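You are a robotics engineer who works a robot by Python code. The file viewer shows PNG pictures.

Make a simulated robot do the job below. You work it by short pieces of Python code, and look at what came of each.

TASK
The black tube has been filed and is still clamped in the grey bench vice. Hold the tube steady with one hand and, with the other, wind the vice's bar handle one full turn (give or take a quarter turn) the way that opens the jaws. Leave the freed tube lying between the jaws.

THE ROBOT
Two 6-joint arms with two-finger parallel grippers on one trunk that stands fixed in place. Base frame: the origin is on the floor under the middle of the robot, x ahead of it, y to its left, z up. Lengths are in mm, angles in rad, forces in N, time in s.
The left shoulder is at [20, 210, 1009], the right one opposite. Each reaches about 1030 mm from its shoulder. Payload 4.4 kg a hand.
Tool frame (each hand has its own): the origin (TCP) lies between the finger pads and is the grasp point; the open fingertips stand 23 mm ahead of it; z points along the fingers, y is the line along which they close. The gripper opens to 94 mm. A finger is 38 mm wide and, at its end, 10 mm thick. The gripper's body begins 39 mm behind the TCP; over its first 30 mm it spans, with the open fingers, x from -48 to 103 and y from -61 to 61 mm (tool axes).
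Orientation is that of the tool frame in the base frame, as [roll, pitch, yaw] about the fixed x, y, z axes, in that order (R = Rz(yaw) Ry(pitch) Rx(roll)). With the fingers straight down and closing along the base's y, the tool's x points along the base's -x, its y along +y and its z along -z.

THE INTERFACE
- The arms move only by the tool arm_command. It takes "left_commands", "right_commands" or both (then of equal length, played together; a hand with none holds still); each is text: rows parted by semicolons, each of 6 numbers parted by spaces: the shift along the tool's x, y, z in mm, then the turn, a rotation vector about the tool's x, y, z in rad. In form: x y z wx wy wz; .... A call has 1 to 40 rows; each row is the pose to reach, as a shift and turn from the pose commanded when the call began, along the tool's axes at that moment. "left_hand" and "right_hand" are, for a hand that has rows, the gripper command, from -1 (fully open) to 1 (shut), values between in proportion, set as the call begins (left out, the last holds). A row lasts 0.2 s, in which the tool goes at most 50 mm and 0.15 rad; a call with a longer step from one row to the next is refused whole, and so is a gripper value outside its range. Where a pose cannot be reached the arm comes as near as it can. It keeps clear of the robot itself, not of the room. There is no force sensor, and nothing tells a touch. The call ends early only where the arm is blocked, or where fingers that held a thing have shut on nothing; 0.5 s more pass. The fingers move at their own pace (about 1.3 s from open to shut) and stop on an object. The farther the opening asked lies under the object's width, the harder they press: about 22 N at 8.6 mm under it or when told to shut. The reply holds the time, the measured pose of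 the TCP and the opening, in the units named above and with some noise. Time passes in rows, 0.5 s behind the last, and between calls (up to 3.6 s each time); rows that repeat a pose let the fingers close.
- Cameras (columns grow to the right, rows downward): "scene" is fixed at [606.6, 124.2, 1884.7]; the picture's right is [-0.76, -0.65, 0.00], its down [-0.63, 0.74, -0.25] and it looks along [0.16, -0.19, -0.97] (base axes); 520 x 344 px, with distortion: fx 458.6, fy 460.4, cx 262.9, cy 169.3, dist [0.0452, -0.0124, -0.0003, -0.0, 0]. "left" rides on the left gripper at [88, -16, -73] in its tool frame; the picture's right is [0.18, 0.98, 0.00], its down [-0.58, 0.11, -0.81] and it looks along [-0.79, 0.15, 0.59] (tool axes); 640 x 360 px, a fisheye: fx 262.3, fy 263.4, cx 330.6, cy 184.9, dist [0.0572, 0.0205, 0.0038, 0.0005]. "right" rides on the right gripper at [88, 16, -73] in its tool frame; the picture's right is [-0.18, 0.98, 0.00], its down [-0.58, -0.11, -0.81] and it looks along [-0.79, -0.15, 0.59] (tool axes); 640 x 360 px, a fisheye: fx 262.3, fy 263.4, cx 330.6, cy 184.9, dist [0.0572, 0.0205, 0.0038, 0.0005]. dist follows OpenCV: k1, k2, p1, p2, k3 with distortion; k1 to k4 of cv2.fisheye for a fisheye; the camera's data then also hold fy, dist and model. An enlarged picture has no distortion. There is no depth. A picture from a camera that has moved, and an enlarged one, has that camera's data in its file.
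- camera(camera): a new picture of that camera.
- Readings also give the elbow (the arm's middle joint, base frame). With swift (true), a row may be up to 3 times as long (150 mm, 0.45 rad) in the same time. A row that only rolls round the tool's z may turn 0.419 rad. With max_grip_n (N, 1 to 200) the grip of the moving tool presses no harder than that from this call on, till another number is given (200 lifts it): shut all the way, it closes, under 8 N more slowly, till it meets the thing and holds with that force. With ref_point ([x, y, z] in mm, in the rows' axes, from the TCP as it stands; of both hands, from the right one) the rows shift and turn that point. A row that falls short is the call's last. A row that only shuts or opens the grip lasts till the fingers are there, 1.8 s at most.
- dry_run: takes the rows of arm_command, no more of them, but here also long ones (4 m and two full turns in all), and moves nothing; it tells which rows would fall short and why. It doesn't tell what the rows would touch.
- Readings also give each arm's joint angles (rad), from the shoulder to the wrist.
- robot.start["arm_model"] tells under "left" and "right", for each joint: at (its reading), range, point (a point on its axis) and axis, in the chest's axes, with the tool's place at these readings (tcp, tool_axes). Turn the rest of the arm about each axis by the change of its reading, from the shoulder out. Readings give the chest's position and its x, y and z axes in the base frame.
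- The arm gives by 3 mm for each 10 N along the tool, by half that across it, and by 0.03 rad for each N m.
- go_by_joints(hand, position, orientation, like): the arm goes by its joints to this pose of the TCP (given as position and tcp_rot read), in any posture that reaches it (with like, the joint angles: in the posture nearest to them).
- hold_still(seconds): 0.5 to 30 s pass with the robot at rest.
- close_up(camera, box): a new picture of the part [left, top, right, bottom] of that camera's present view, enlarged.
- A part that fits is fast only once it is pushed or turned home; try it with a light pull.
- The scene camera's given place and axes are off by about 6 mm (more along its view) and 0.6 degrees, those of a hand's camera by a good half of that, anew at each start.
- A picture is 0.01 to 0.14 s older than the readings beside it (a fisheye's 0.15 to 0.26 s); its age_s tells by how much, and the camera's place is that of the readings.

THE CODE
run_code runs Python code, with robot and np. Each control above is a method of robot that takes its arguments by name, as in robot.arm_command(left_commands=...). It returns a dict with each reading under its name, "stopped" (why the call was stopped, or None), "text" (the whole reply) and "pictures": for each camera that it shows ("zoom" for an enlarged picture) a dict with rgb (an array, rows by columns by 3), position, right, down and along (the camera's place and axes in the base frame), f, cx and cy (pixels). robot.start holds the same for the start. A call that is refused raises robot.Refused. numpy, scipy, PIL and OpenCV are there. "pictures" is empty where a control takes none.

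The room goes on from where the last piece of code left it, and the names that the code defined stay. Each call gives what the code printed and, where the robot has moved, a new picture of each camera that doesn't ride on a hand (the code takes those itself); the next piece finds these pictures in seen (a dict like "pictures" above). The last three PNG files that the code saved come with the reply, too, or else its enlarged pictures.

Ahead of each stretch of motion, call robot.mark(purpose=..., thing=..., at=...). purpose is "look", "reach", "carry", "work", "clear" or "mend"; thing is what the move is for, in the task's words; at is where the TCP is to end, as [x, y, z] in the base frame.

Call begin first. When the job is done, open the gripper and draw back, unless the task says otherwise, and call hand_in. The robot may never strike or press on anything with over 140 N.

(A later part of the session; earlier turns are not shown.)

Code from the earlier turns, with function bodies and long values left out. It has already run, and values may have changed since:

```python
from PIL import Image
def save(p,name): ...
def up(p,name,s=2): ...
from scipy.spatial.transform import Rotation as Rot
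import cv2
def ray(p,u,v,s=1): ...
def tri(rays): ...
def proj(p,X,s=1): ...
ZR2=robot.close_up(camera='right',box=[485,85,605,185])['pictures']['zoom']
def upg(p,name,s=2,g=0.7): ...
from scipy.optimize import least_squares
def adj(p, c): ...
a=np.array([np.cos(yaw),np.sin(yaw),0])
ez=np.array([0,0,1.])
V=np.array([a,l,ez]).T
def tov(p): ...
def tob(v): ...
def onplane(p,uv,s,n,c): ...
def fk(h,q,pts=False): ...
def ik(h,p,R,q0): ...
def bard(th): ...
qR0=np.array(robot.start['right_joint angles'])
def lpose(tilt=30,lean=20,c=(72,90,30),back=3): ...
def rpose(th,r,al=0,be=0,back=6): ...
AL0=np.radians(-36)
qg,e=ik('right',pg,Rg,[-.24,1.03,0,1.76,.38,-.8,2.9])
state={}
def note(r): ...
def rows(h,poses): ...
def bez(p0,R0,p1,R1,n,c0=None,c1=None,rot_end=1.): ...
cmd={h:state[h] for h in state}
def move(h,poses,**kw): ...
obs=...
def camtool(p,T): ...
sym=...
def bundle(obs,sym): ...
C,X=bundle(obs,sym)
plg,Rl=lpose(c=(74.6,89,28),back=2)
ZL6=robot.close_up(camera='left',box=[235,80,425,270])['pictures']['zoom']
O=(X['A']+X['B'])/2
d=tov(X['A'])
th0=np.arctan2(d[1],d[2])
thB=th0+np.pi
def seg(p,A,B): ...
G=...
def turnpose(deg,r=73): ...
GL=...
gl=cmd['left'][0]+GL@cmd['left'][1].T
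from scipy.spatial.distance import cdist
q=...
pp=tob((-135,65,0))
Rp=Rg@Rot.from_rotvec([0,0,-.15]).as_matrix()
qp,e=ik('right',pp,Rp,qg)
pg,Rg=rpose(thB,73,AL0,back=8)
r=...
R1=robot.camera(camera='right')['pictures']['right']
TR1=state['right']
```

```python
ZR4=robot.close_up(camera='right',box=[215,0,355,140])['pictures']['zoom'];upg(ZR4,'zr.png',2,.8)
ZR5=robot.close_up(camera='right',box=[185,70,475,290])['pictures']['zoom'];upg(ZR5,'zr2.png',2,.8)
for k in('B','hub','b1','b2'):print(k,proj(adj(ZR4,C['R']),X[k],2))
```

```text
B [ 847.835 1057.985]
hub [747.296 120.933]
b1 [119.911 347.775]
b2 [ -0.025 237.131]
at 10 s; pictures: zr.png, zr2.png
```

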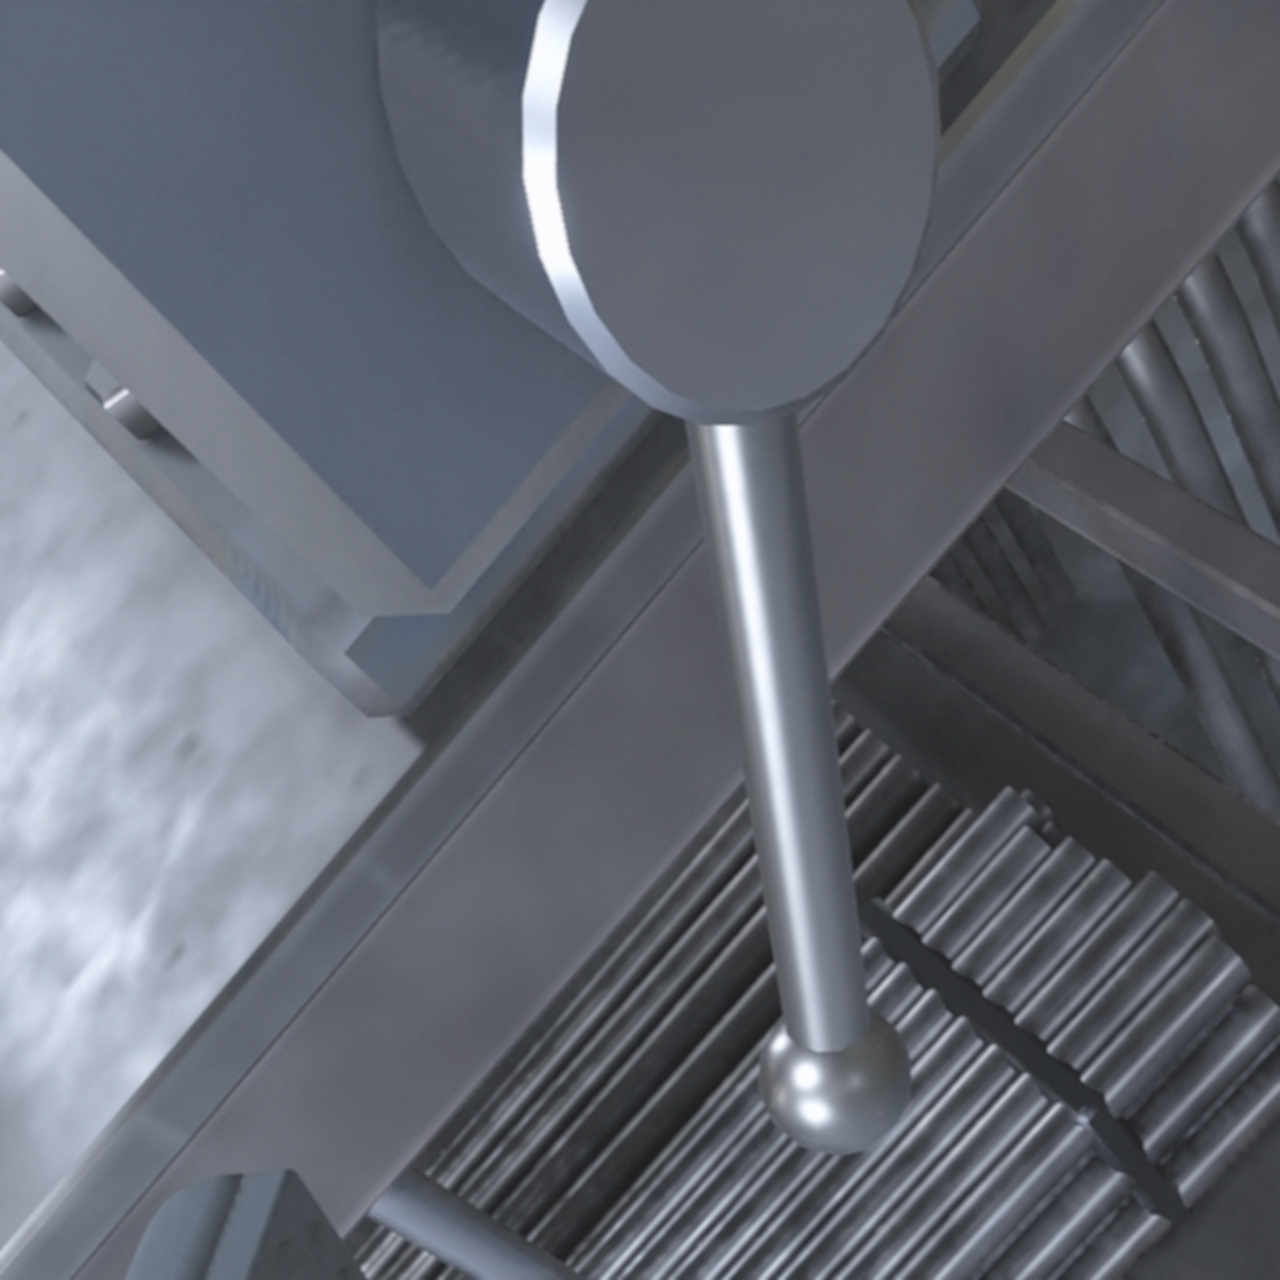

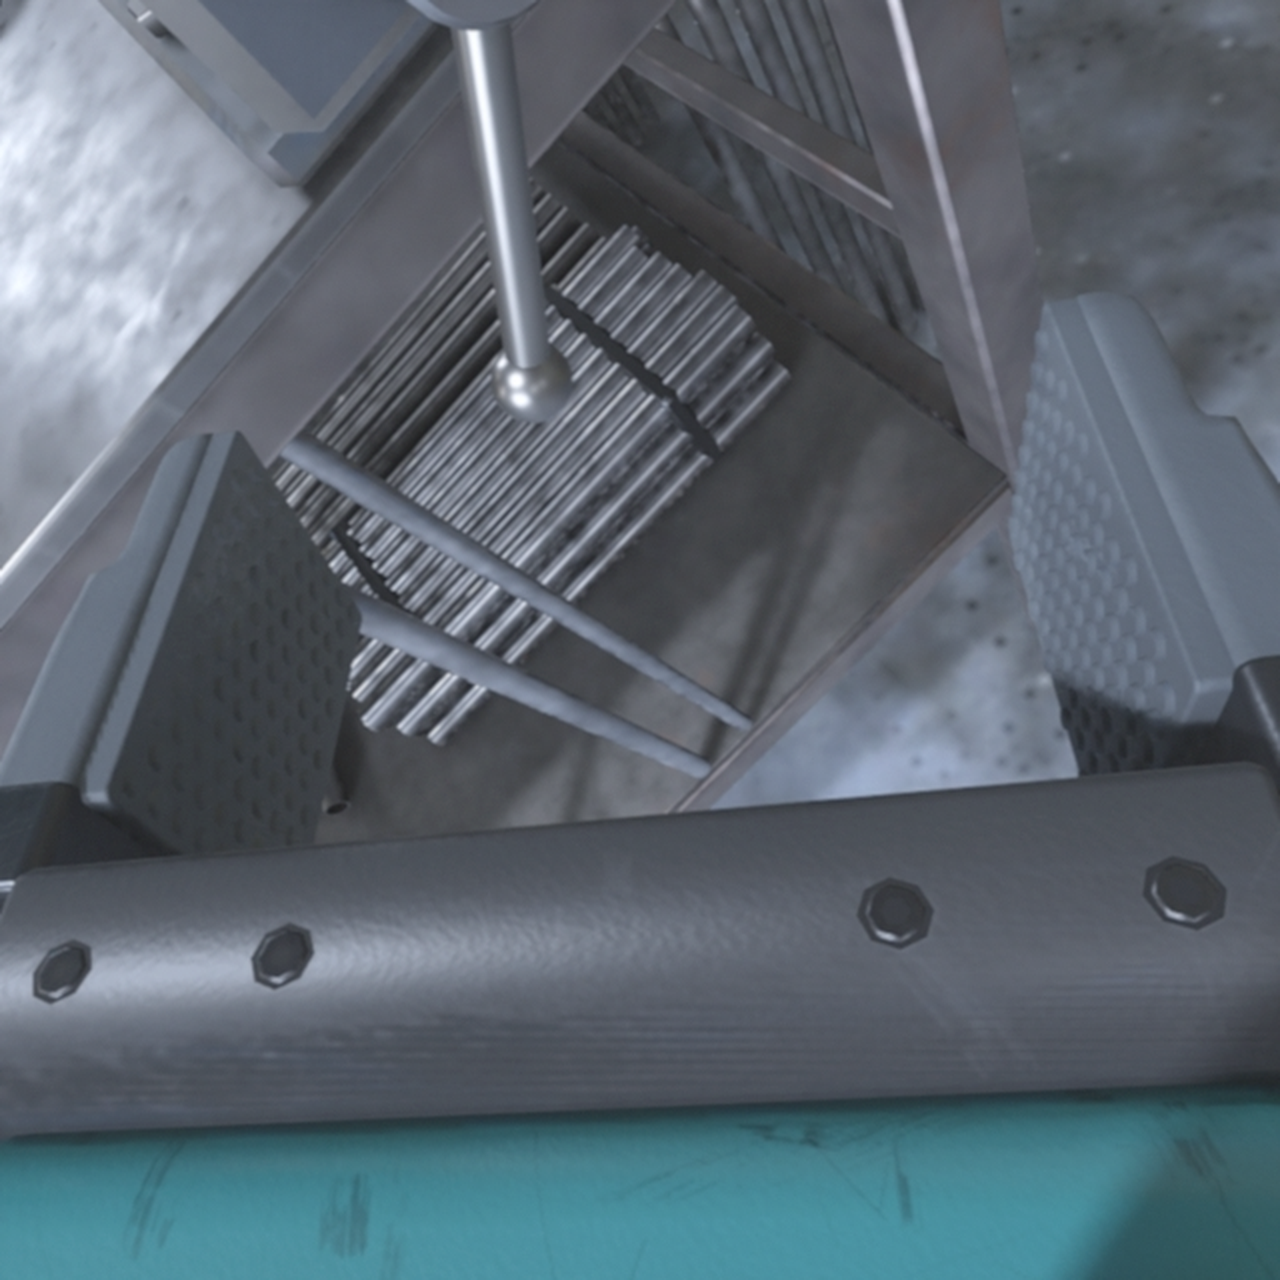

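```python
obs+=[('B','R',ZR4,(835,1078),2),('jc','R',ZR4,(431,588),2),('jc','R',ZR2,(597,400),2)]
def nom(p,T,sy):
    q=camtool(p,T);q['position']=(q['position']+np.array([88,16*sy,-73.]))/2;return q
symR=[('R',nom(ZR5,TR1,1),(236,432),(1044,304),2,np.array([17.8,48.3,23]),np.array([1,.7,.7])),
('R',nom(ZR5,TR1,1),(62,971),(1185,893),2,np.array([25.7,39.6,-48.9]),np.array([1,.7,1])),
('R',nom(ZR5,TR1,1),(282,956),(896,913),2,np.array([25.7,21.5,-48.9]),np.array([1,.7,1]))]
C,X=bundle(obs,sym+symR)
for k,v in X.items():print(k,tov(v))
R4=adj(ZR4,C['R'])
e=np.array([onplane(R4,uv,2,a,tov(X['hub'])[0]) for uv in[(586,2),(557,130),(575,275),(630,362),(720,411),(800,395),(880,335),(925,225),(933,100),(910,2)]])
s=least_squares(lambda x:np.hypot(e[:,1]-x[0],e[:,2]-x[1])-x[2],[0,0,20]);print(s.x,s.fun)
for a_,b_ in [('A','B'),('rj_fr','rj_nr'),('b2','b1'),('bd_f','bd_n')]:
    d=X[a_]-X[b_];print(a_,b_,d,np.degrees(np.arctan2(d[1],d[0])))
```

```text
{'S': array([ 0.409,  2.67 ,  7.443, -0.006,  0.005, -0.003]), 'L': array([ 1.909, -0.117,  2.149, -0.003,  0.004,  0.   ]), 'R': array([ 1.366, -0.79 , -2.708,  0.001, -0.007, -0.001])} [[ 18.953  28.033  23.331]
 [ 26.658  39.399 -47.787]
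 [ 26.837  21.409 -47.889]
 [ 17.834  48.344  22.747]
 [ 25.708  39.54  -48.827]
 [ 25.753  21.704 -48.853]] {('L', np.float64(51.0), np.float64(19.0), np.float64(134.0)): array([-0.041,  0.105,  0.211, -0.   ,  0.   , -0.   ]), ('L', np.float64(73.0), np.float64(23.0), np.float64(109.0)): array([-0.069, -0.213, -0.223,  0.   ,  0.   ,  0.   ]), ('R', np.float64(54.0), np.float64(-30.0), np.float64(130.0)): array([-0.199,  0.094,  0.02 , -0.   , -0.001,  0.   ]), ('R', np.float64(61.0), np.float64(-8.0), np.float64(108.0)): array([-0.153, -0.032, -0.059,  0.   , -0.   , -0.   ])} 16.974369738535806
[]
A [ -0.581 -53.707  94.162]
B [ -0.492  56.126 -96.089]
b1 [146.242  53.467 -32.551]
b2 [206.043  53.209 -32.828]
bd_f [210.33  -28.381  22.949]
bd_n [210.539  27.802  22.459]
fj_no [33.919 47.811 74.121]
fp_n [62.416 54.917 72.734]
hub [-10.02    1.726   0.061]
jc [ 25.921  47.062 -23.203]
rj_fr [119.71  -48.076  72.886]
rj_nr [120.398  49.538  72.581]
rp_n [90.086 54.897 73.081]
tubeN [ 72.34  110.685  29.119]
[-0.78  -2.871 20.173] [-0.17  -0.197  0.291  0.188  0.056 -0.462  0.223 -0.111 -0.016  0.197]
A B [ 62.924 -90.021 190.251] -55.04650228738059
rj_fr rj_nr [ 55.426 -80.356   0.305] -55.40362893776767
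b2 b1 [49.134 34.088 -0.278] 34.75197471010417
bd_f bd_n [ 32.054 -46.142   0.489] -55.213381627185534
at 10 s; pictures: none, as the robot has not moved
```

```python
uv=proj(R4,tob((-10.02,-.78,-2.87)),2);print(uv)
obs+=[('hub','R',ZR4,tuple(uv),2)]
C,X=bundle(obs,sym+symR)
for k in('A','B','hub','tubeN','jc'):print(k,tov(X[k]))
O=(X['A']+X['B'])/2;print(O)
d=tov(X['A']);th0=np.arctan2(d[1],d[2]);thB=th0+np.pi;print(np.degrees(th0))
PITCH=4.
def turnpose(deg,r=73):
    s=np.clip((deg-10)/150,0,1);s=3*s*s-2*s**3
    p,R=rpose(thB+np.radians(deg),r,AL0*(1-s),back=8)
    return p-a*PITCH*deg/360,R
pg,Rg=turnpose(0)
pathR=bez(*cmd['right'],pg,Rg,8,c1=pg-45*Rg[:,2])
q=qp
for p,R in pathR:
    q,e=ik('right',p,R,q);print(tov(p),q[6],R.T@(O+73*bard(thB)-p))
print(robot.dry_run(right_commands=rows('right',pathR+[turnpose(d) for d in np.linspace(0,360,33)[1:]]))['text'])
```

```text
[755.161 165.933]
{'S': array([ 0.586,  2.483,  7.338, -0.006,  0.006, -0.003]), 'L': array([ 2.063, -0.486,  2.325, -0.003,  0.003,  0.   ]), 'R': array([ 1.347, -0.783, -2.39 ,  0.001, -0.007, -0.001])} [[ 19.221  27.957  23.478]
 [ 26.994  39.228 -47.477]
 [ 27.226  21.296 -47.601]
 [ 17.839  48.215  22.691]
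 [ 25.673  39.421 -48.701]
 [ 25.751  21.629 -48.74 ]] {('L', np.float64(51.0), np.float64(19.0), np.float64(134.0)): array([-0.065,  0.104,  0.198, -0.   , -0.   , -0.   ]), ('L', np.float64(73.0), np.float64(23.0), np.float64(109.0)): array([-0.079, -0.26 , -0.214,  0.   ,  0.   ,  0.   ]), ('R', np.float64(54.0), np.float64(-30.0), np.float64(130.0)): array([-0.294,  0.093,  0.077, -0.   , -0.001,  0.   ]), ('R', np.float64(61.0), np.float64(-8.0), np.float64(108.0)): array([-0.316, -0.015, -0.056,  0.   , -0.   , -0.   ])} 22.45680864660657
[('B', 'R', 0.9), ('hub', 'R', 1.2), ('hub', 'R', 1.3)]
A [ -0.866 -54.089  93.78 ]
B [ -0.797  55.97  -96.099]
hub [-10.278   0.78   -1.314]
tubeN [ 72.174 110.336  28.563]
jc [ 26.189  47.036 -23.638]
[802.286 -13.597 979.498]
-30.097787609075763
[-123.325   62.388   -4.187] 2.8458508600509576 [-33.473 -35.385 130.302]
[-107.623   60.798  -12.154] 2.855026781574456 [-28.648 -29.221 114.431]
[-88.578  59.516 -21.993] 2.8644471636869215 [-22.071 -21.572  95.462]
[-68.01   58.027 -32.591] 2.8724532775916396 [-14.688 -13.709  74.932]
[-47.882  55.46  -42.66 ] 2.878056943228001 [-7.908 -7.048 54.369]
[-30.027  51.265 -51.073] 2.881134065987999 [-3.021 -2.579 35.309]
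[-15.894  45.83  -57.158] 2.882256865001019 [-0.559 -0.46  19.317]
[ -6.472  40.676 -60.799] 2.882317959686818 [ 0. -0.  8.]
right hand would fall short: row 25, 26, 27, 28 (row 25: joint 6 at its end (1 is at the shoulder); short by 6.0 mm and 2.182 rad; another posture of the arm reaches the last pose)
at 10 s; pictures: scene
```

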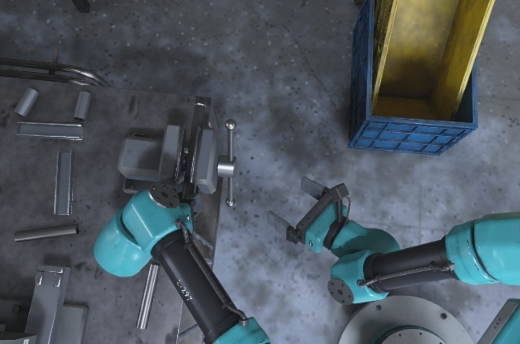

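```python
robot.mark(purpose='reach',thing="vice's bar handle",at=[float(v) for v in pg])
r=move('right',pathR,right_hand=0.1)
TR2=state['right']
R2=robot.camera(camera='right')['pictures']['right'];upg(R2,'r1.png',2,.8)
ZR6=robot.close_up(camera='right',box=[230,20,430,240])['pictures']['zoom']
from PIL import ImageDraw
def overlay(p,c,pts,name,s=2):
    upg(p,name,s,.8);im=Image.open(name);d=ImageDraw.Draw(im)
    for x in pts:
        u,v=proj(adj(p,C[c]),x,s);d.ellipse([u-3,v-3,u+3,v+3],fill='red')
    im.save(name)
overlay(ZR6,'R',[O+k*bard(thB) for k in(25,40,55,73,90,109.8)],'zr.png')
print(camtool(R2,TR2)['position'],proj(adj(ZR6,C['R']),X['B'],2))
L3=robot.camera(camera='left')['pictures']['left'];upg(L3,'l1.png',2,.8)
```

```text
right stopped None t 11.5 pos [773.   14.6 919.6] err(v) [-1.344 -0.781  0.901] rot err [ 0.001  0.004 -0.004] w 42.1 [-0.407, 1.026, 0.0, 1.573, 0.634, -0.808, 2.887]
[ 86.524  16.264 -72.995] [ 695.451 1065.663]
at 12 s; pictures: scene, r1.png, zr.png, l1.png
```

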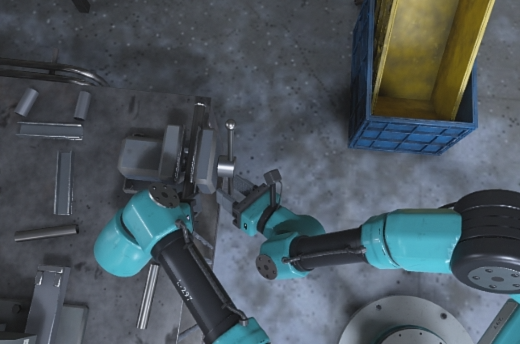

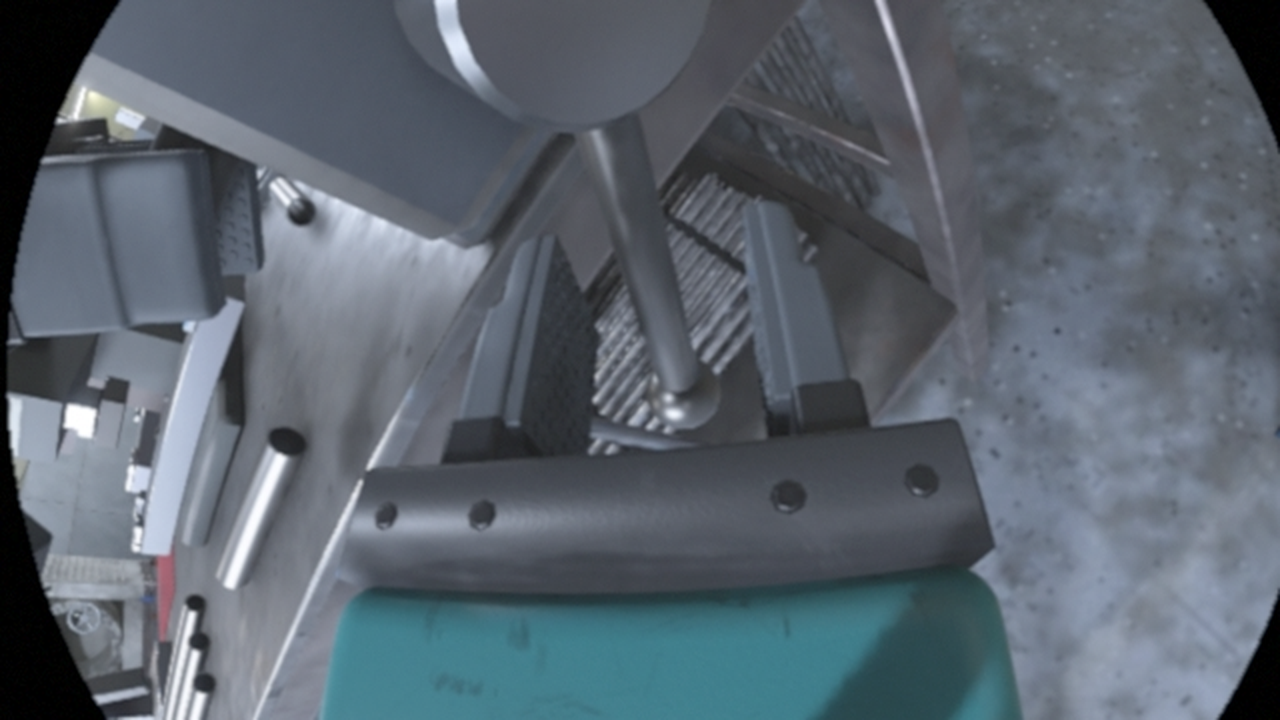

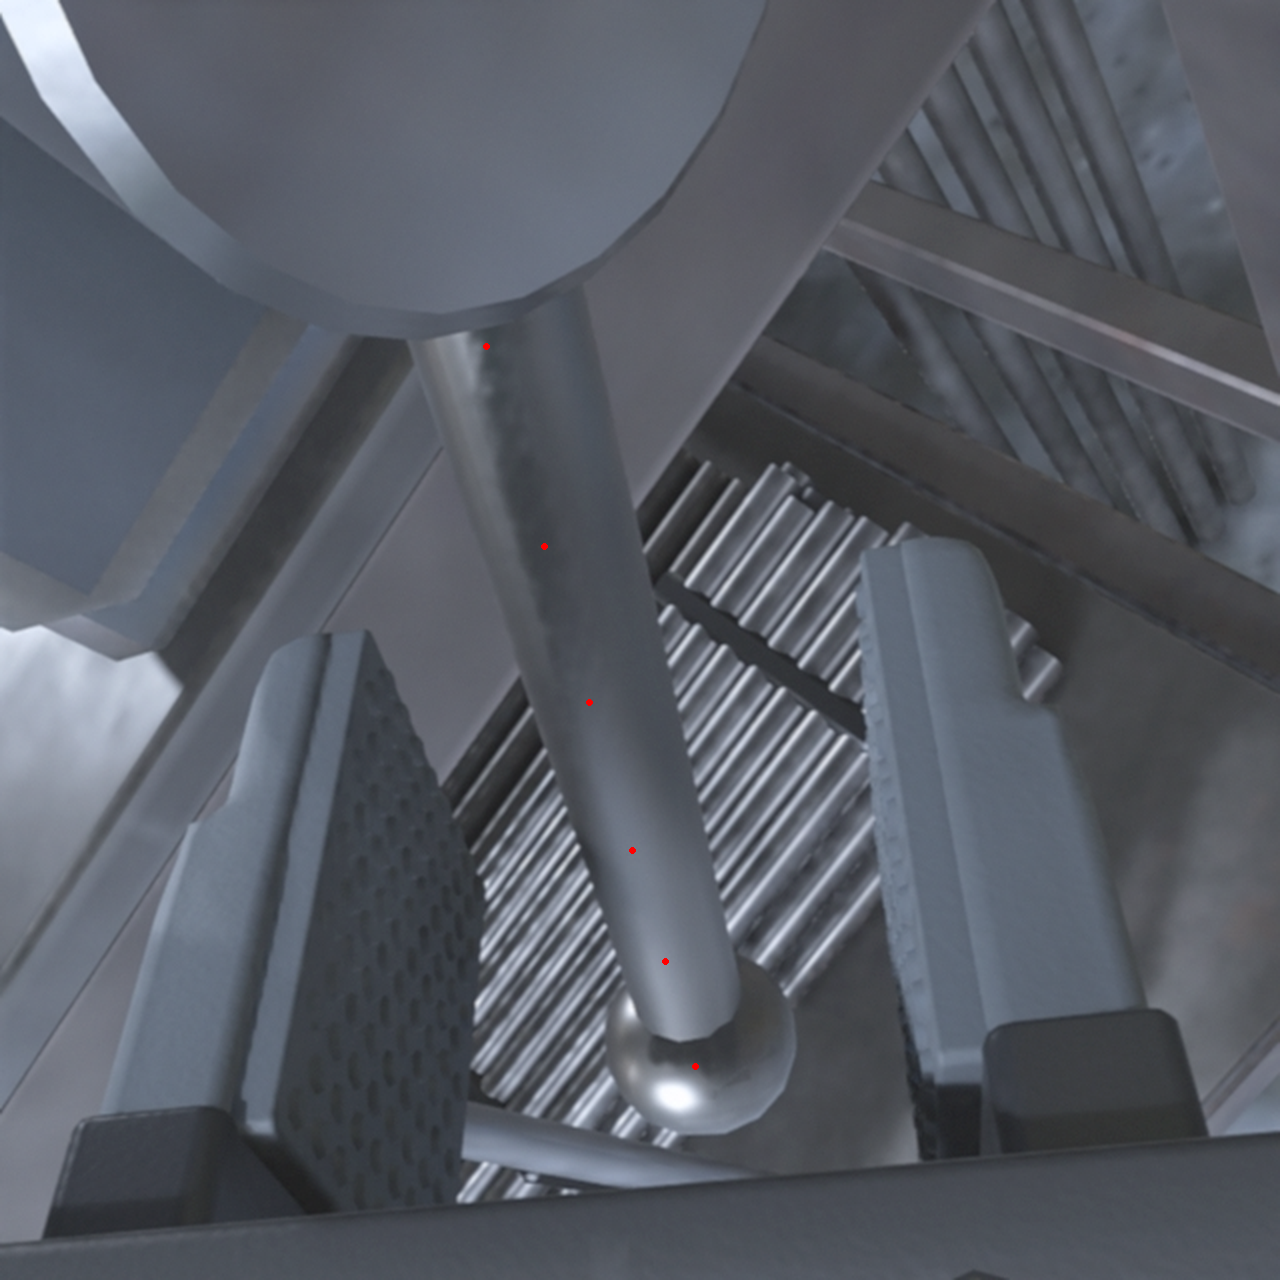

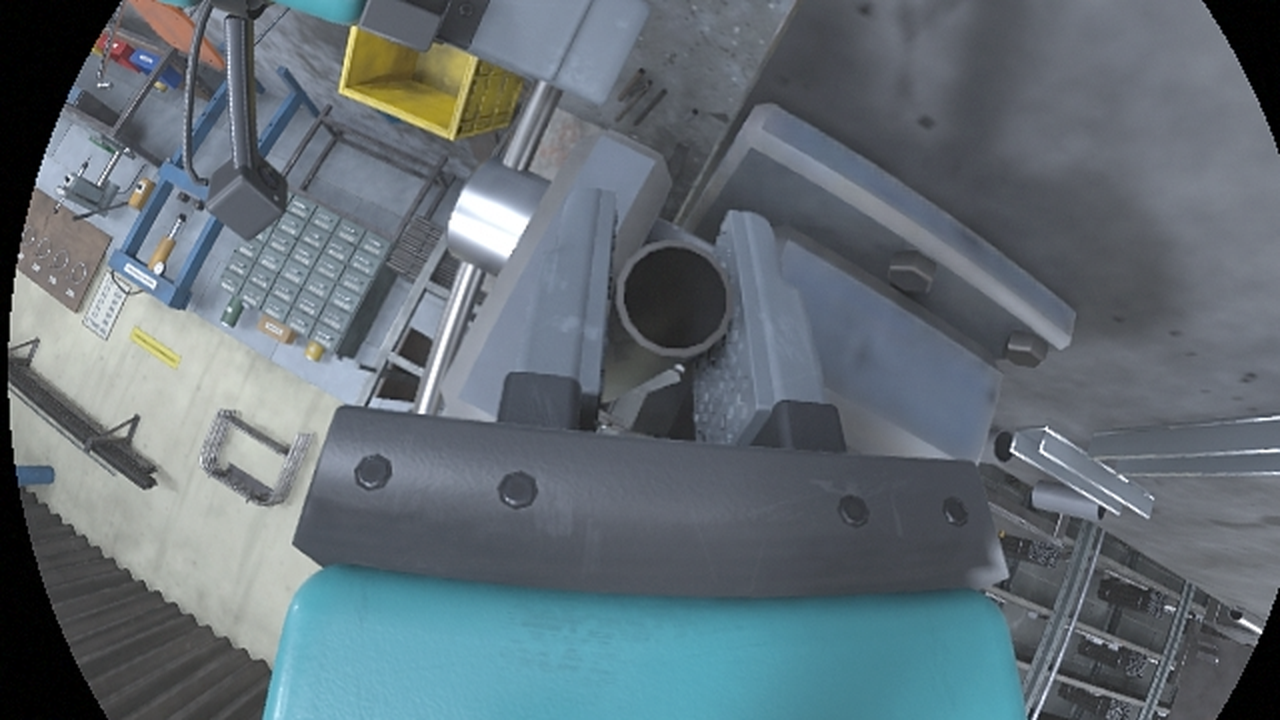

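```python
R6=adj(ZR6,C['R']);R4=adj(ZR4,C['R'])
arc=[(60,2),(96,80),(178,190),(265,262),(355,303),(445,314),(525,296),(595,262),(665,200),(725,105),(765,5)]
for aa in(-12,-10.5,-9.5,-8,-6):
    e=np.array([onplane(R6,uv,2,a,aa) for uv in arc]);s=least_squares(lambda x:np.hypot(e[:,1]-x[0],e[:,2]-x[1])-x[2],[0,0,20]);print(aa,s.x,np.abs(s.fun).max())
for nm,u6,u4 in(('B',(700,1044),(835,1078)),('jc',(90,596),(431,588))):
    x,e=tri([ray(R6,*u6,2),ray(R4,*u4,2)]+[ray(adj(o[2],C[o[1]]),*o[3],o[4]) for o in obs if o[0]==nm and o[2] is not ZR4]);print(nm,tov(x),e,tov(X[nm]))
print(onplane(R6,(700,1044),2,a,0))
o,d=ray(R6,700,1044,2);ang=np.arccos(ray(R6,605,1044,2)[1]@ray(R6,796,1044,2)[1])/2
o4,d4=ray(R4,835,1078,2);ang4=np.arccos(ray(R4,760,1078,2)[1]@ray(R4,911,1078,2)[1])/2
rb=np.linalg.norm(X['B']-o4)*np.sin(ang4);print(rb,tov(o+d*rb/np.sin(ang)))
ptc=R2['position']-TR2[1]@[88,16,-73];print('cam-derived tcp - cmd',V.T@(ptc-pg),'fk - cmd',V.T@(fk('right',r['right_joint angles'])[0]-pg))
print('ball in tool',TR2[1].T@(o+d*rb/np.sin(ang)-ptc))
ZL7=robot.close_up(camera='left',box=[270,50,390,170])['pictures']['zoom'];upg(ZL7,'zl.png',1,.8)
ZS4=robot.close_up(camera='scene',box=[160,125,230,190])['pictures']['zoom'];upg(ZS4,'zs.png',2,.7)
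```

```text
-12 [-0.926  1.109 18.877] 0.15863983782663027
-10.5 [-1.419  0.426 19.305] 0.1622353117008437
-9.5 [-1.747 -0.029 19.59 ] 0.16463230073726365
-8 [-2.239 -0.712 20.018] 0.16822778116939574
-6 [-2.896 -1.622 20.589] 0.17302174702556528
B [  0.413  54.681 -95.452] [2.1, 0.5, 1.3, 0.5, 0.7] [  0.035  55.03  -94.94 ]
jc [ 26.794  45.781 -22.354] [1.0, 0.3, 0.9] [ 27.021  46.096 -22.478]
[  0.     52.34  -92.782]
10.709005029502926 [  0.757  52.646 -93.983]
cam-derived tcp - cmd [-1.494 -0.235 -0.487] fk - cmd [-0.828 -0.321 -0.424]
ball in tool [-34.445  -0.535  10.363]
at 12 s; pictures: zl.png, zs.png
```

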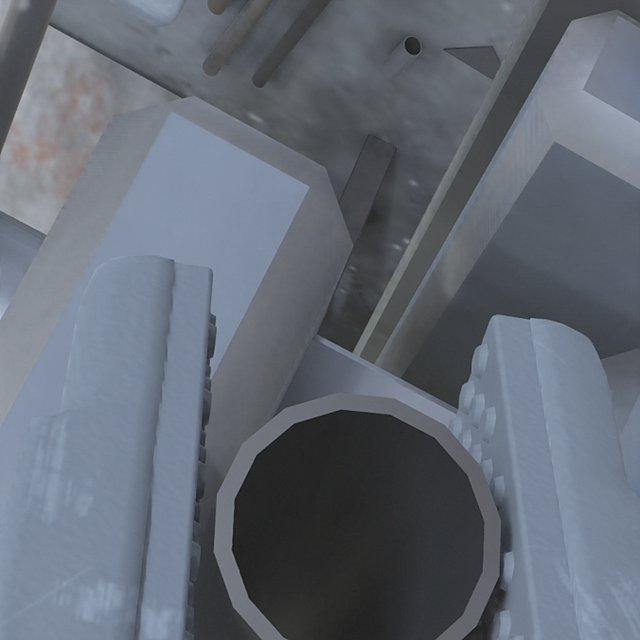

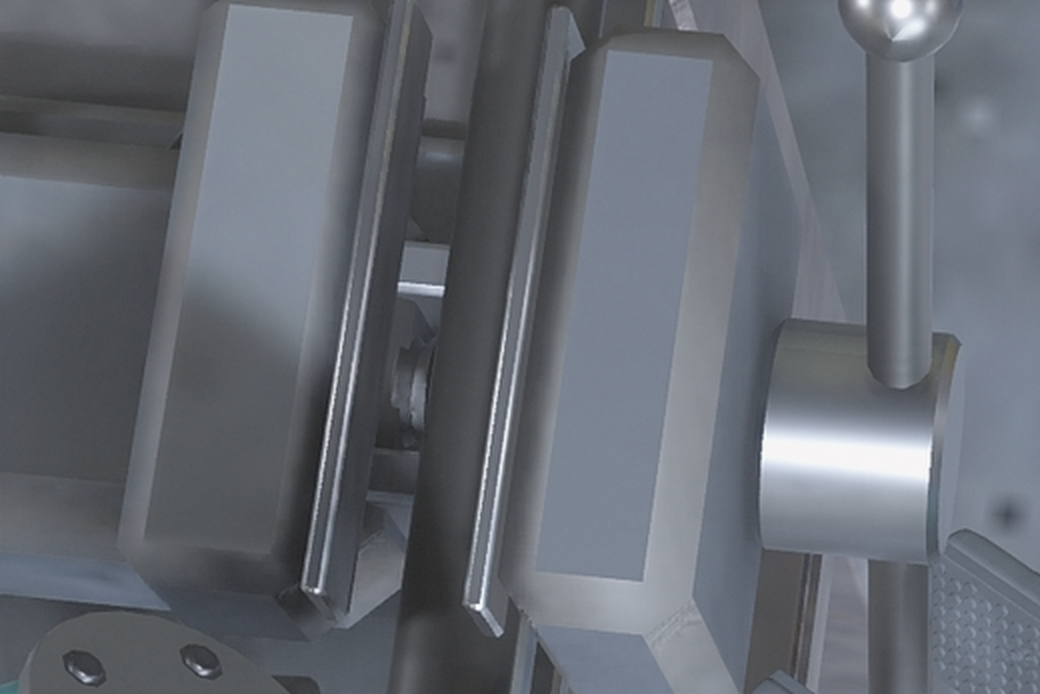

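```python
dO=V@np.array([.5,-1.3,0])
def turnpose(deg,r=73):
    s=np.clip((deg-10)/150,0,1);s=3*s*s-2*s**3
    p,R=rpose(thB+np.radians(deg),r,AL0*(1-s),back=8)
    return p-a*PITCH*deg/360+dO*min(1,deg/60),R
robot.mark(purpose='work',thing="vice's bar handle",at=[float(v) for v in turnpose(12)[0]])
r=move('right',[cmd['right']],right_hand=1)
r=move('right',[turnpose(d) for d in(3,7.5,12)])
print(r['left_gripper_width'],r['left_position'])
def shift(A,B,box):
    g=lambda p:cv2.GaussianBlur(cv2.cvtColor(p['rgb'],cv2.COLOR_RGB2GRAY).astype(np.float32),(0,0),1)
    x0,y0,x1,y1=box;ga,gb=g(A),g(B)
    m=cv2.matchTemplate(gb,ga[y0:y1,x0:x1],cv2.TM_CCOEFF_NORMED)
    sub=m[max(0,y0-10):y0+15,x0-12:x0+40];j,i=np.unravel_index(sub.argmax(),sub.shape);j+=max(0,y0-10);i+=x0-12
    W=np.array([[1,0,i],[0,1,j]],np.float32)
    cc,W=cv2.findTransformECC(ga[y0:y1,x0:x1],gb,W,cv2.MOTION_TRANSLATION,(3,100,1e-6),None,1)
    return W[:,2]-[x0,y0],round(cc,3)
def jaw():
    Z=robot.close_up(camera='scene',box=[160,125,230,190])['pictures']['zoom'];upg(Z,'zs.png',2,.7)
    print('front',shift(ZS4,Z,(280,20,365,120)),'rear',shift(ZS4,Z,(100,2,205,100)));return Z
ZS5=jaw()
upg(robot.camera(camera='right')['pictures']['right'],'r1.png',1,.8)
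upg(robot.camera(camera='left')['pictures']['left'],'l1.png',1,.8)
```

```text
right stopped None t 12.5 pos [772.6  16.1 919.2] err(v) [-0.812  0.678  0.501] rot err [ 0.002  0.003 -0.002] w 11.8 [-0.408, 1.026, 0.0, 1.574, 0.634, -0.81, 2.889]
right stopped None t 13.5 pos [780.2   5.1 912.4] err(v) [-0.86  1.1   0.83] rot err [ 0.004 -0.002  0.004] w 11.8 [-0.394, 1.066, 0.0, 1.576, 0.552, -0.953, 2.793]
23.4 [813.0, 103.3, 1014.9]
front (array([ 0.537, -0.145]), 0.996) rear (array([-0.023,  0.066]), 1.0)
at 13 s; pictures: scene, zs.png, r1.png, l1.png
```

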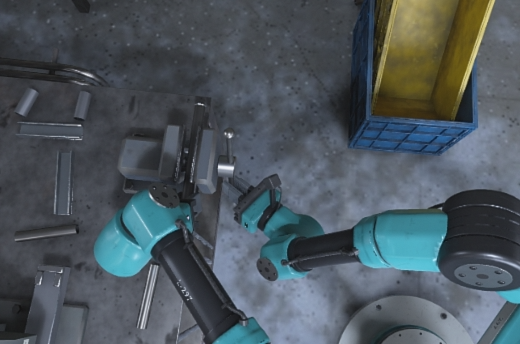

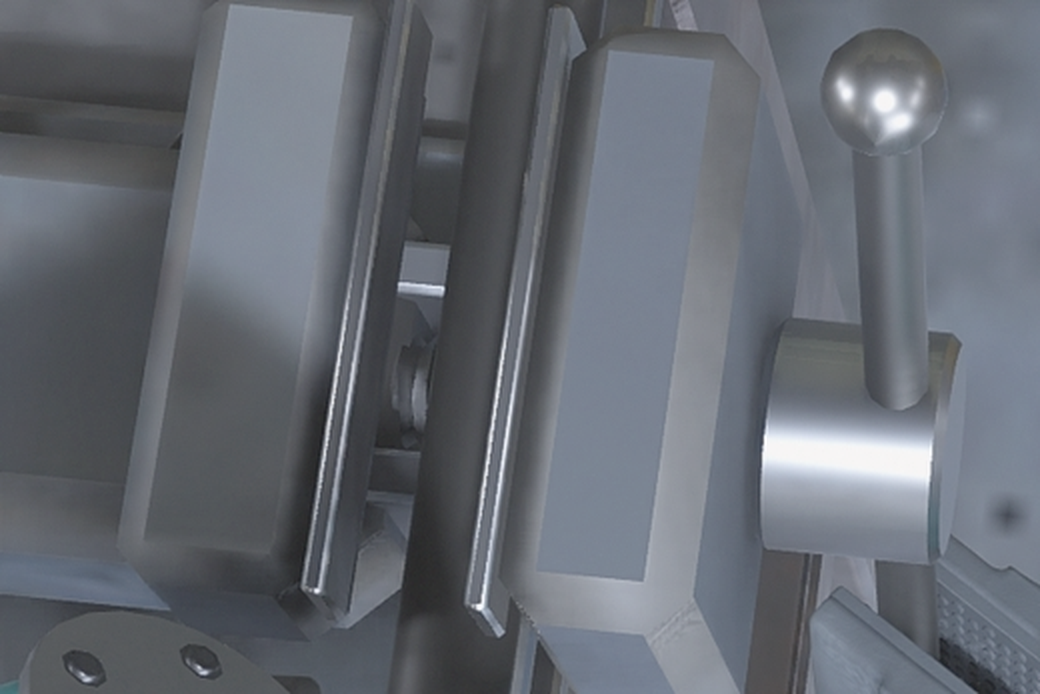

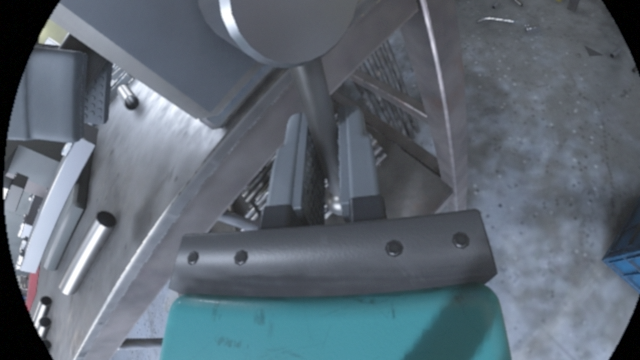

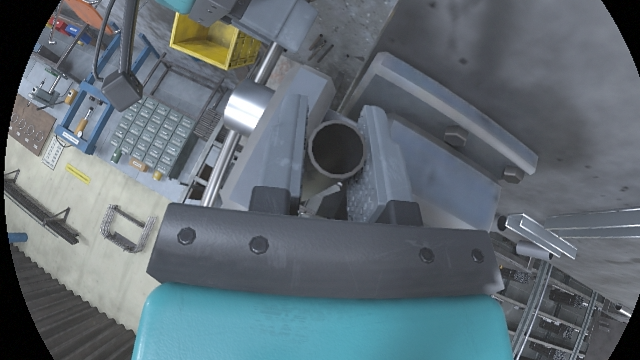

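```python
PITCH=5.5
path=[turnpose(d) for d in np.linspace(12,186,23)[1:]]
t=robot.dry_run(right_commands=rows('right',path))['text'];print(t)
if 'every row' in t:
    robot.mark(purpose='work',thing="vice's bar handle",at=[float(v) for v in path[-1][0]])
    r=move('right',path)
    print(r['left_gripper_width'],r['left_position'])
    upg(robot.camera(camera='right')['pictures']['right'],'r1.png',1,.8)
    upg(robot.camera(camera='left')['pictures']['left'],'l1.png',1,.8)
    ZS6=jaw()
```

```text
every row is in reach
right stopped None t 18.2 pos [ 810.4  -44.7 1046.8] err(v) [-0.851  0.974  0.664] rot err [ 0.003 -0.004 -0.003] w 11.8 [-0.208, 0.848, 0.0, 1.7, -0.501, -0.834, 0.403]
23.4 [813.0, 103.2, 1014.9]
front (array([8.044, 0.953]), 0.977) rear (array([-0.01 ,  0.115]), 0.999)
at 18 s; pictures: scene, r1.png, l1.png, zs.png
```

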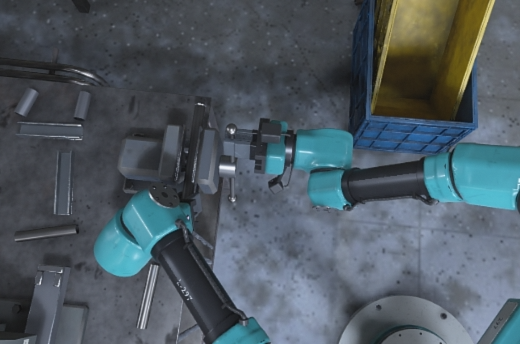

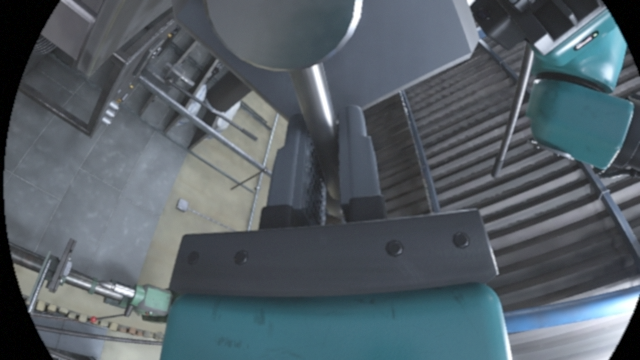

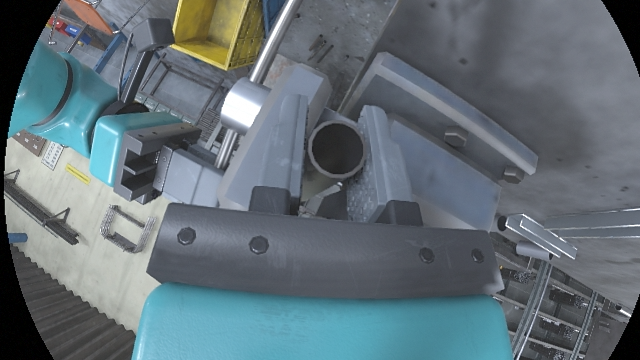

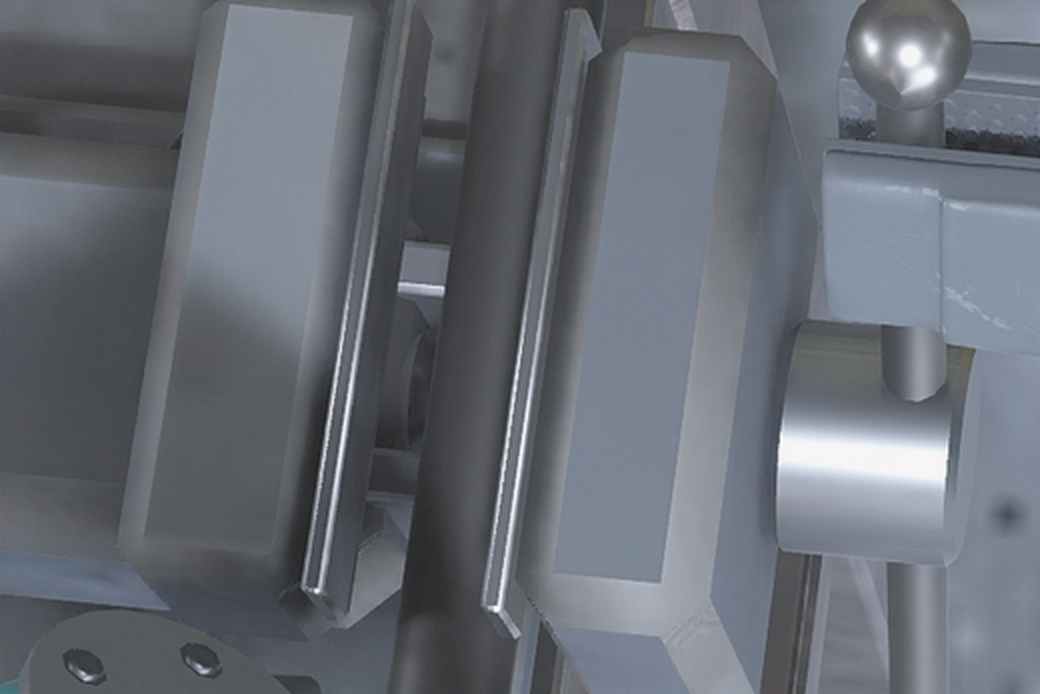

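```python
path=[turnpose(d) for d in np.linspace(186,360,23)[1:]]
t=robot.dry_run(right_commands=rows('right',path))['text'];print(t)
if 'every row' in t:
    robot.mark(purpose='work',thing="vice's bar handle",at=[float(v) for v in path[-1][0]])
    r=move('right',path)
    print(r['left_gripper_width'],r['left_position'])
    upg(robot.camera(camera='right')['pictures']['right'],'r1.png',1,.8)
    ZL8=robot.close_up(camera='left',box=[235,80,425,270])['pictures']['zoom'];upg(ZL8,'zl.png',2,.8)
    ZS7=jaw()
    ZS8=robot.close_up(camera='scene',box=[160,85,260,225])['pictures']['zoom'];up(ZS8,'zs.png')
```

```text
every row is in reach
right stopped None t 23.0 pos [771.1   7.5 916. ] err(v) [-0.445 -0.139 -0.341] rot err [ 0.003 -0.001 -0.001] w 11.8 [-0.234, 1.038, 0.0, 1.775, -0.396, -1.066, -2.779]
23.4 [812.9, 103.4, 1014.9]
front (array([16.863,  1.688]), 0.998) rear (array([-0.013,  0.07 ]), 1.0)
at 23 s; pictures: scene, r1.png, zl.png, zs.png
```

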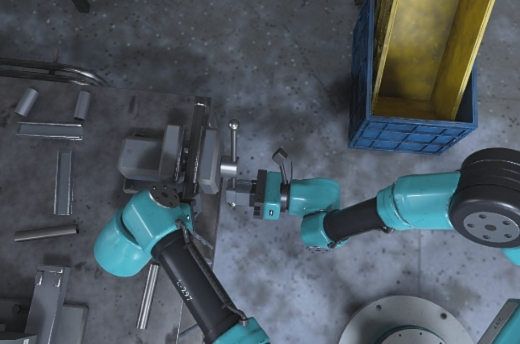

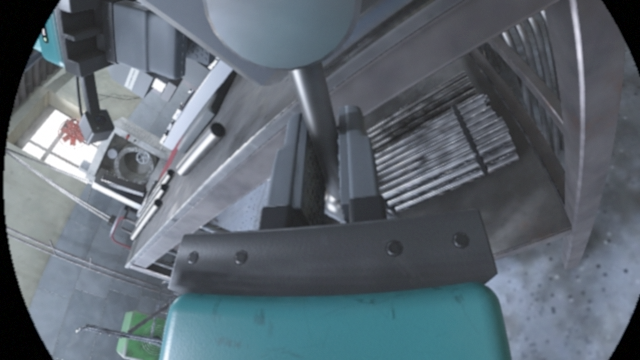

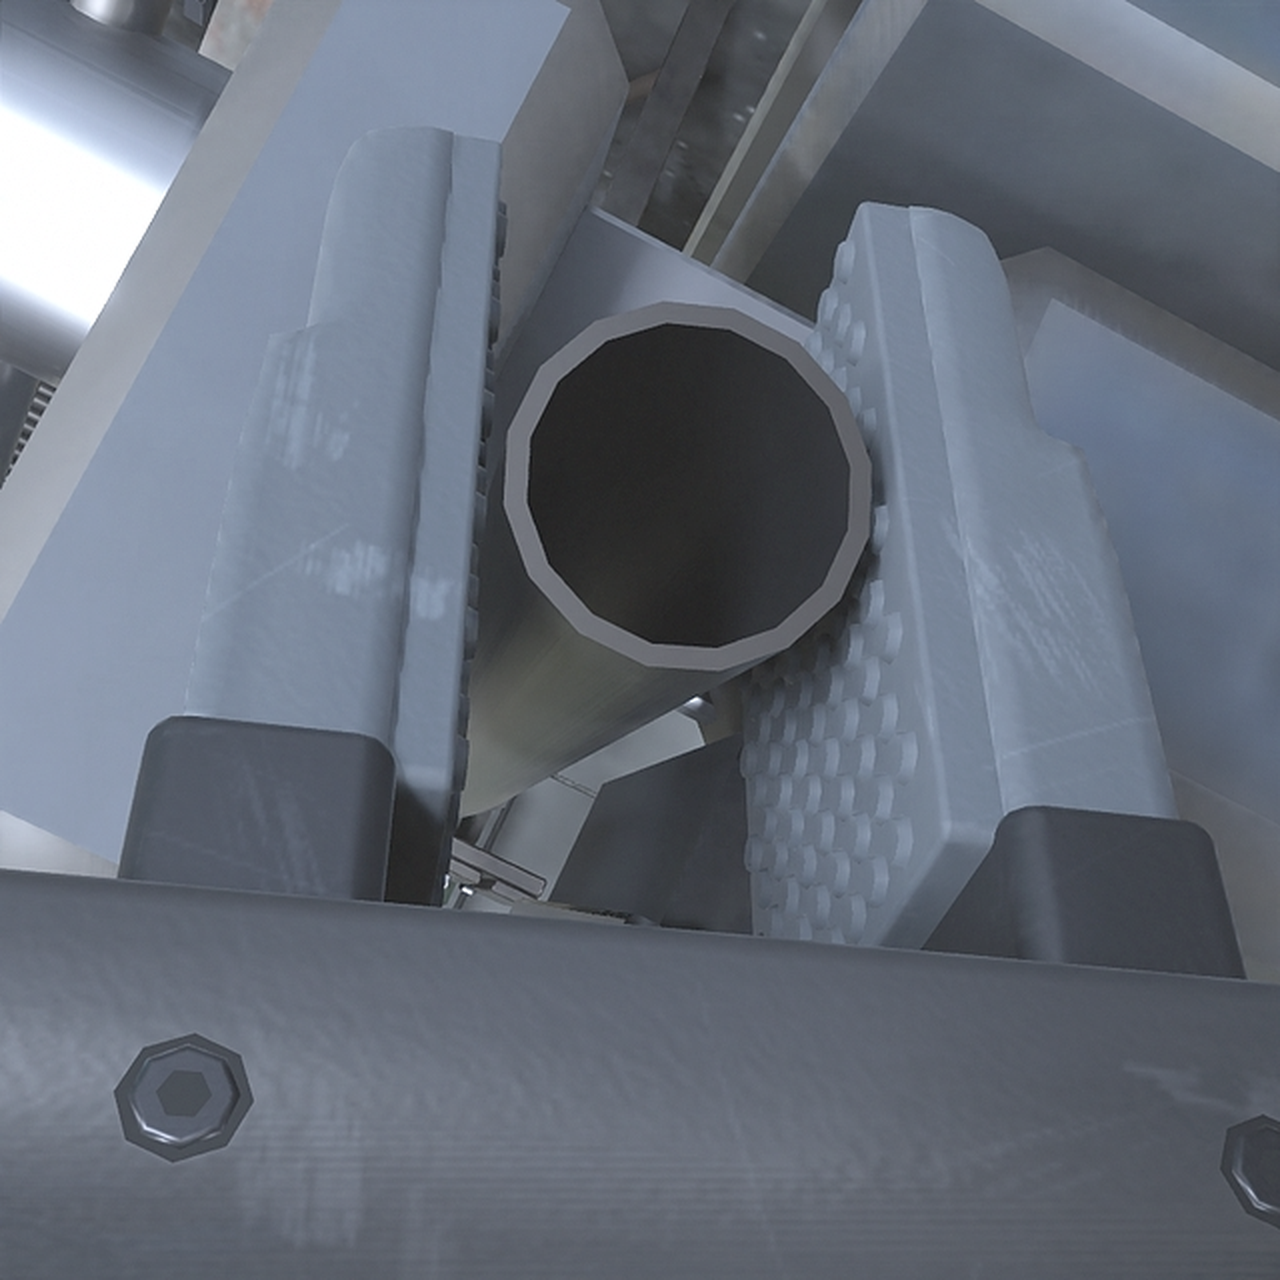

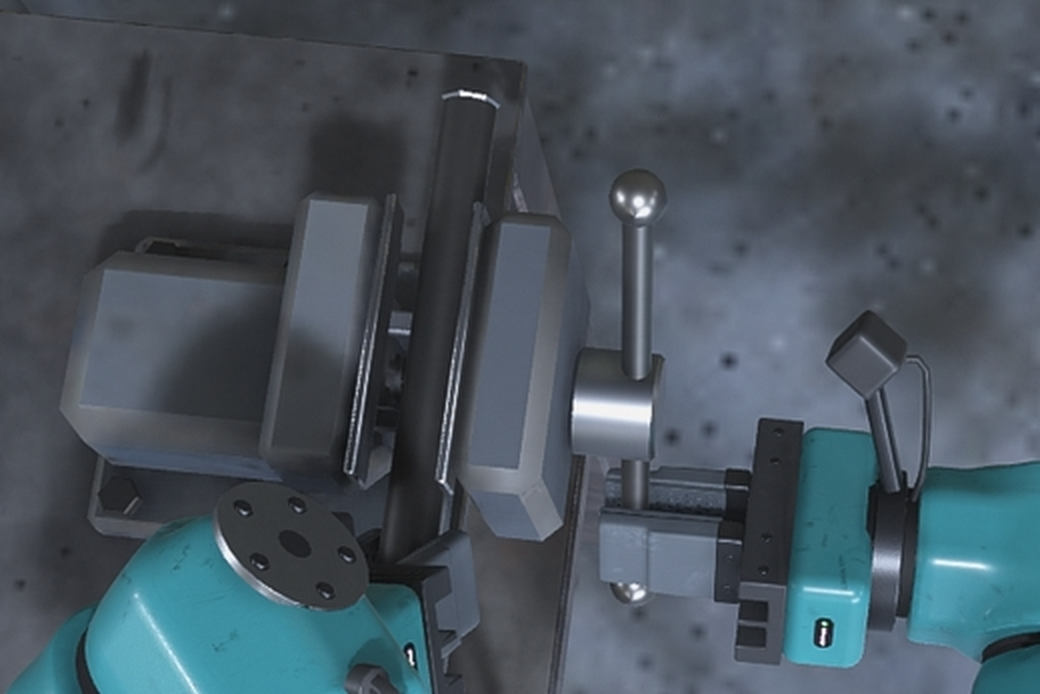

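```python
p,R=cmd['right'];pe=p-110*R[:,2]+15*ez
path=[(p,R)]+bez(p,R,pe,R,5,c0=p-40*R[:,2])
robot.mark(purpose='clear',thing="vice's bar handle",at=[float(v) for v in pe])
r=move('right',path,right_hand=-1)
p,R=cmd['left'];ple=p-125*R[:,2]
robot.mark(purpose='clear',thing='black tube',at=[float(v) for v in ple])
r=move('left',[cmd['left']],left_hand=-0.1)
ZL9=robot.close_up(camera='left',box=[235,80,425,270])['pictures']['zoom'];upg(ZL9,'zl.png',1,.8)
ZS9=robot.close_up(camera='scene',box=[160,85,260,225])['pictures']['zoom'];up(ZS9,'zs.png')
```

```text
right stopped None t 25.6 pos [680. -55. 932.] err(v) [-0.918  0.917  0.659] rot err [ 0.003 -0.002 -0.001] w 93.9 [-0.169, 0.883, 0.0, 2.11, -0.433, -1.236, -2.845]
left stopped None t 26.4 pos [ 813.   103.4 1014.8] err(v) [0.324 0.203 0.271] rot err [-0.001 -0.    -0.003] w 51.2 [-0.157, 1.018, 0.0, 0.808, 0.272, 1.241, -0.794]
at 26 s; pictures: scene, zl.png, zs.png
```

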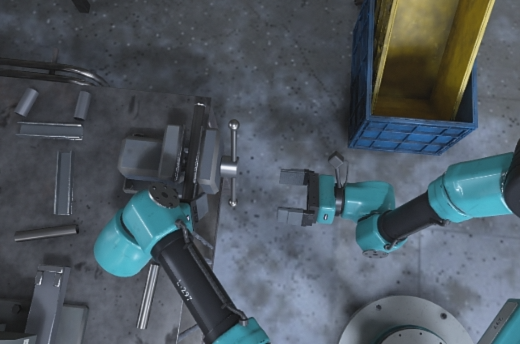

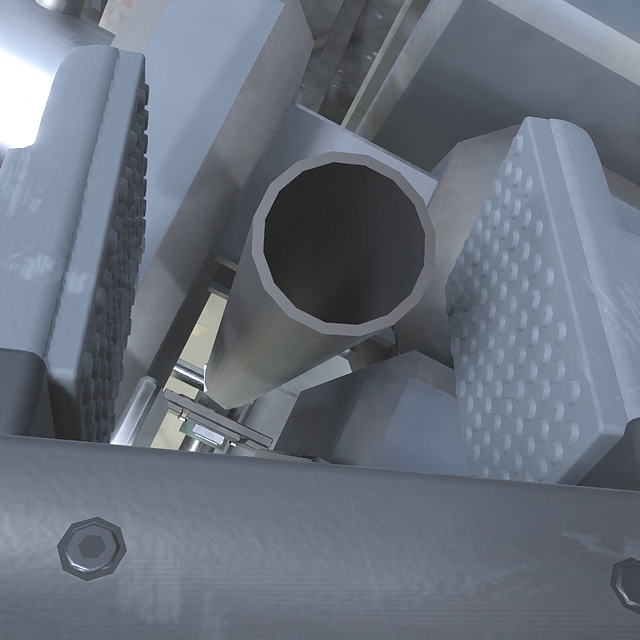

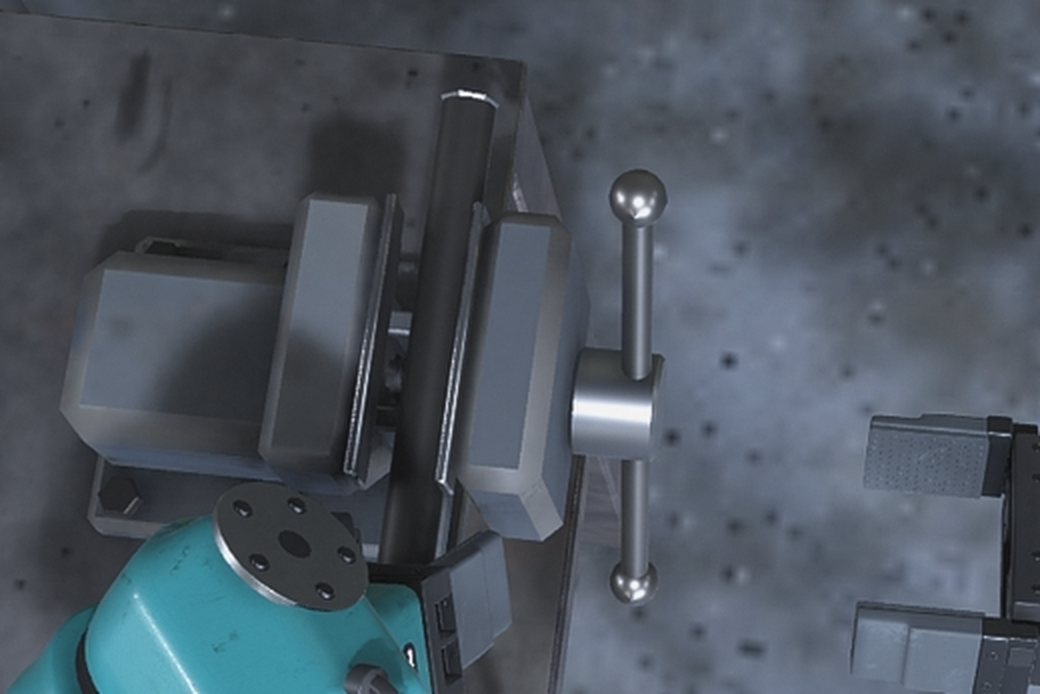

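```python
p,R=cmd['left'];ple=p-125*R[:,2]-25*a
robot.mark(purpose='clear',thing='black tube',at=[float(v) for v in ple])
r=move('left',bez(p,R,ple,R,6,c0=p-50*R[:,2]),left_hand=-1)
upg(robot.camera(camera='left')['pictures']['left'],'l1.png',2,.8)
ZS9=robot.close_up(camera='scene',box=[160,85,260,225])['pictures']['zoom'];up(ZS9,'zs.png')
```

```text
left stopped None t 28.1 pos [ 787.   161.4 1115.8] err(v) [ 0.269  0.127 -0.454] rot err [-0.003 -0.    -0.001] w 93.7 [-0.136, 0.874, 0.0, 0.796, 0.262, 1.393, -0.771]
at 28 s; pictures: scene, l1.png, zs.png
```

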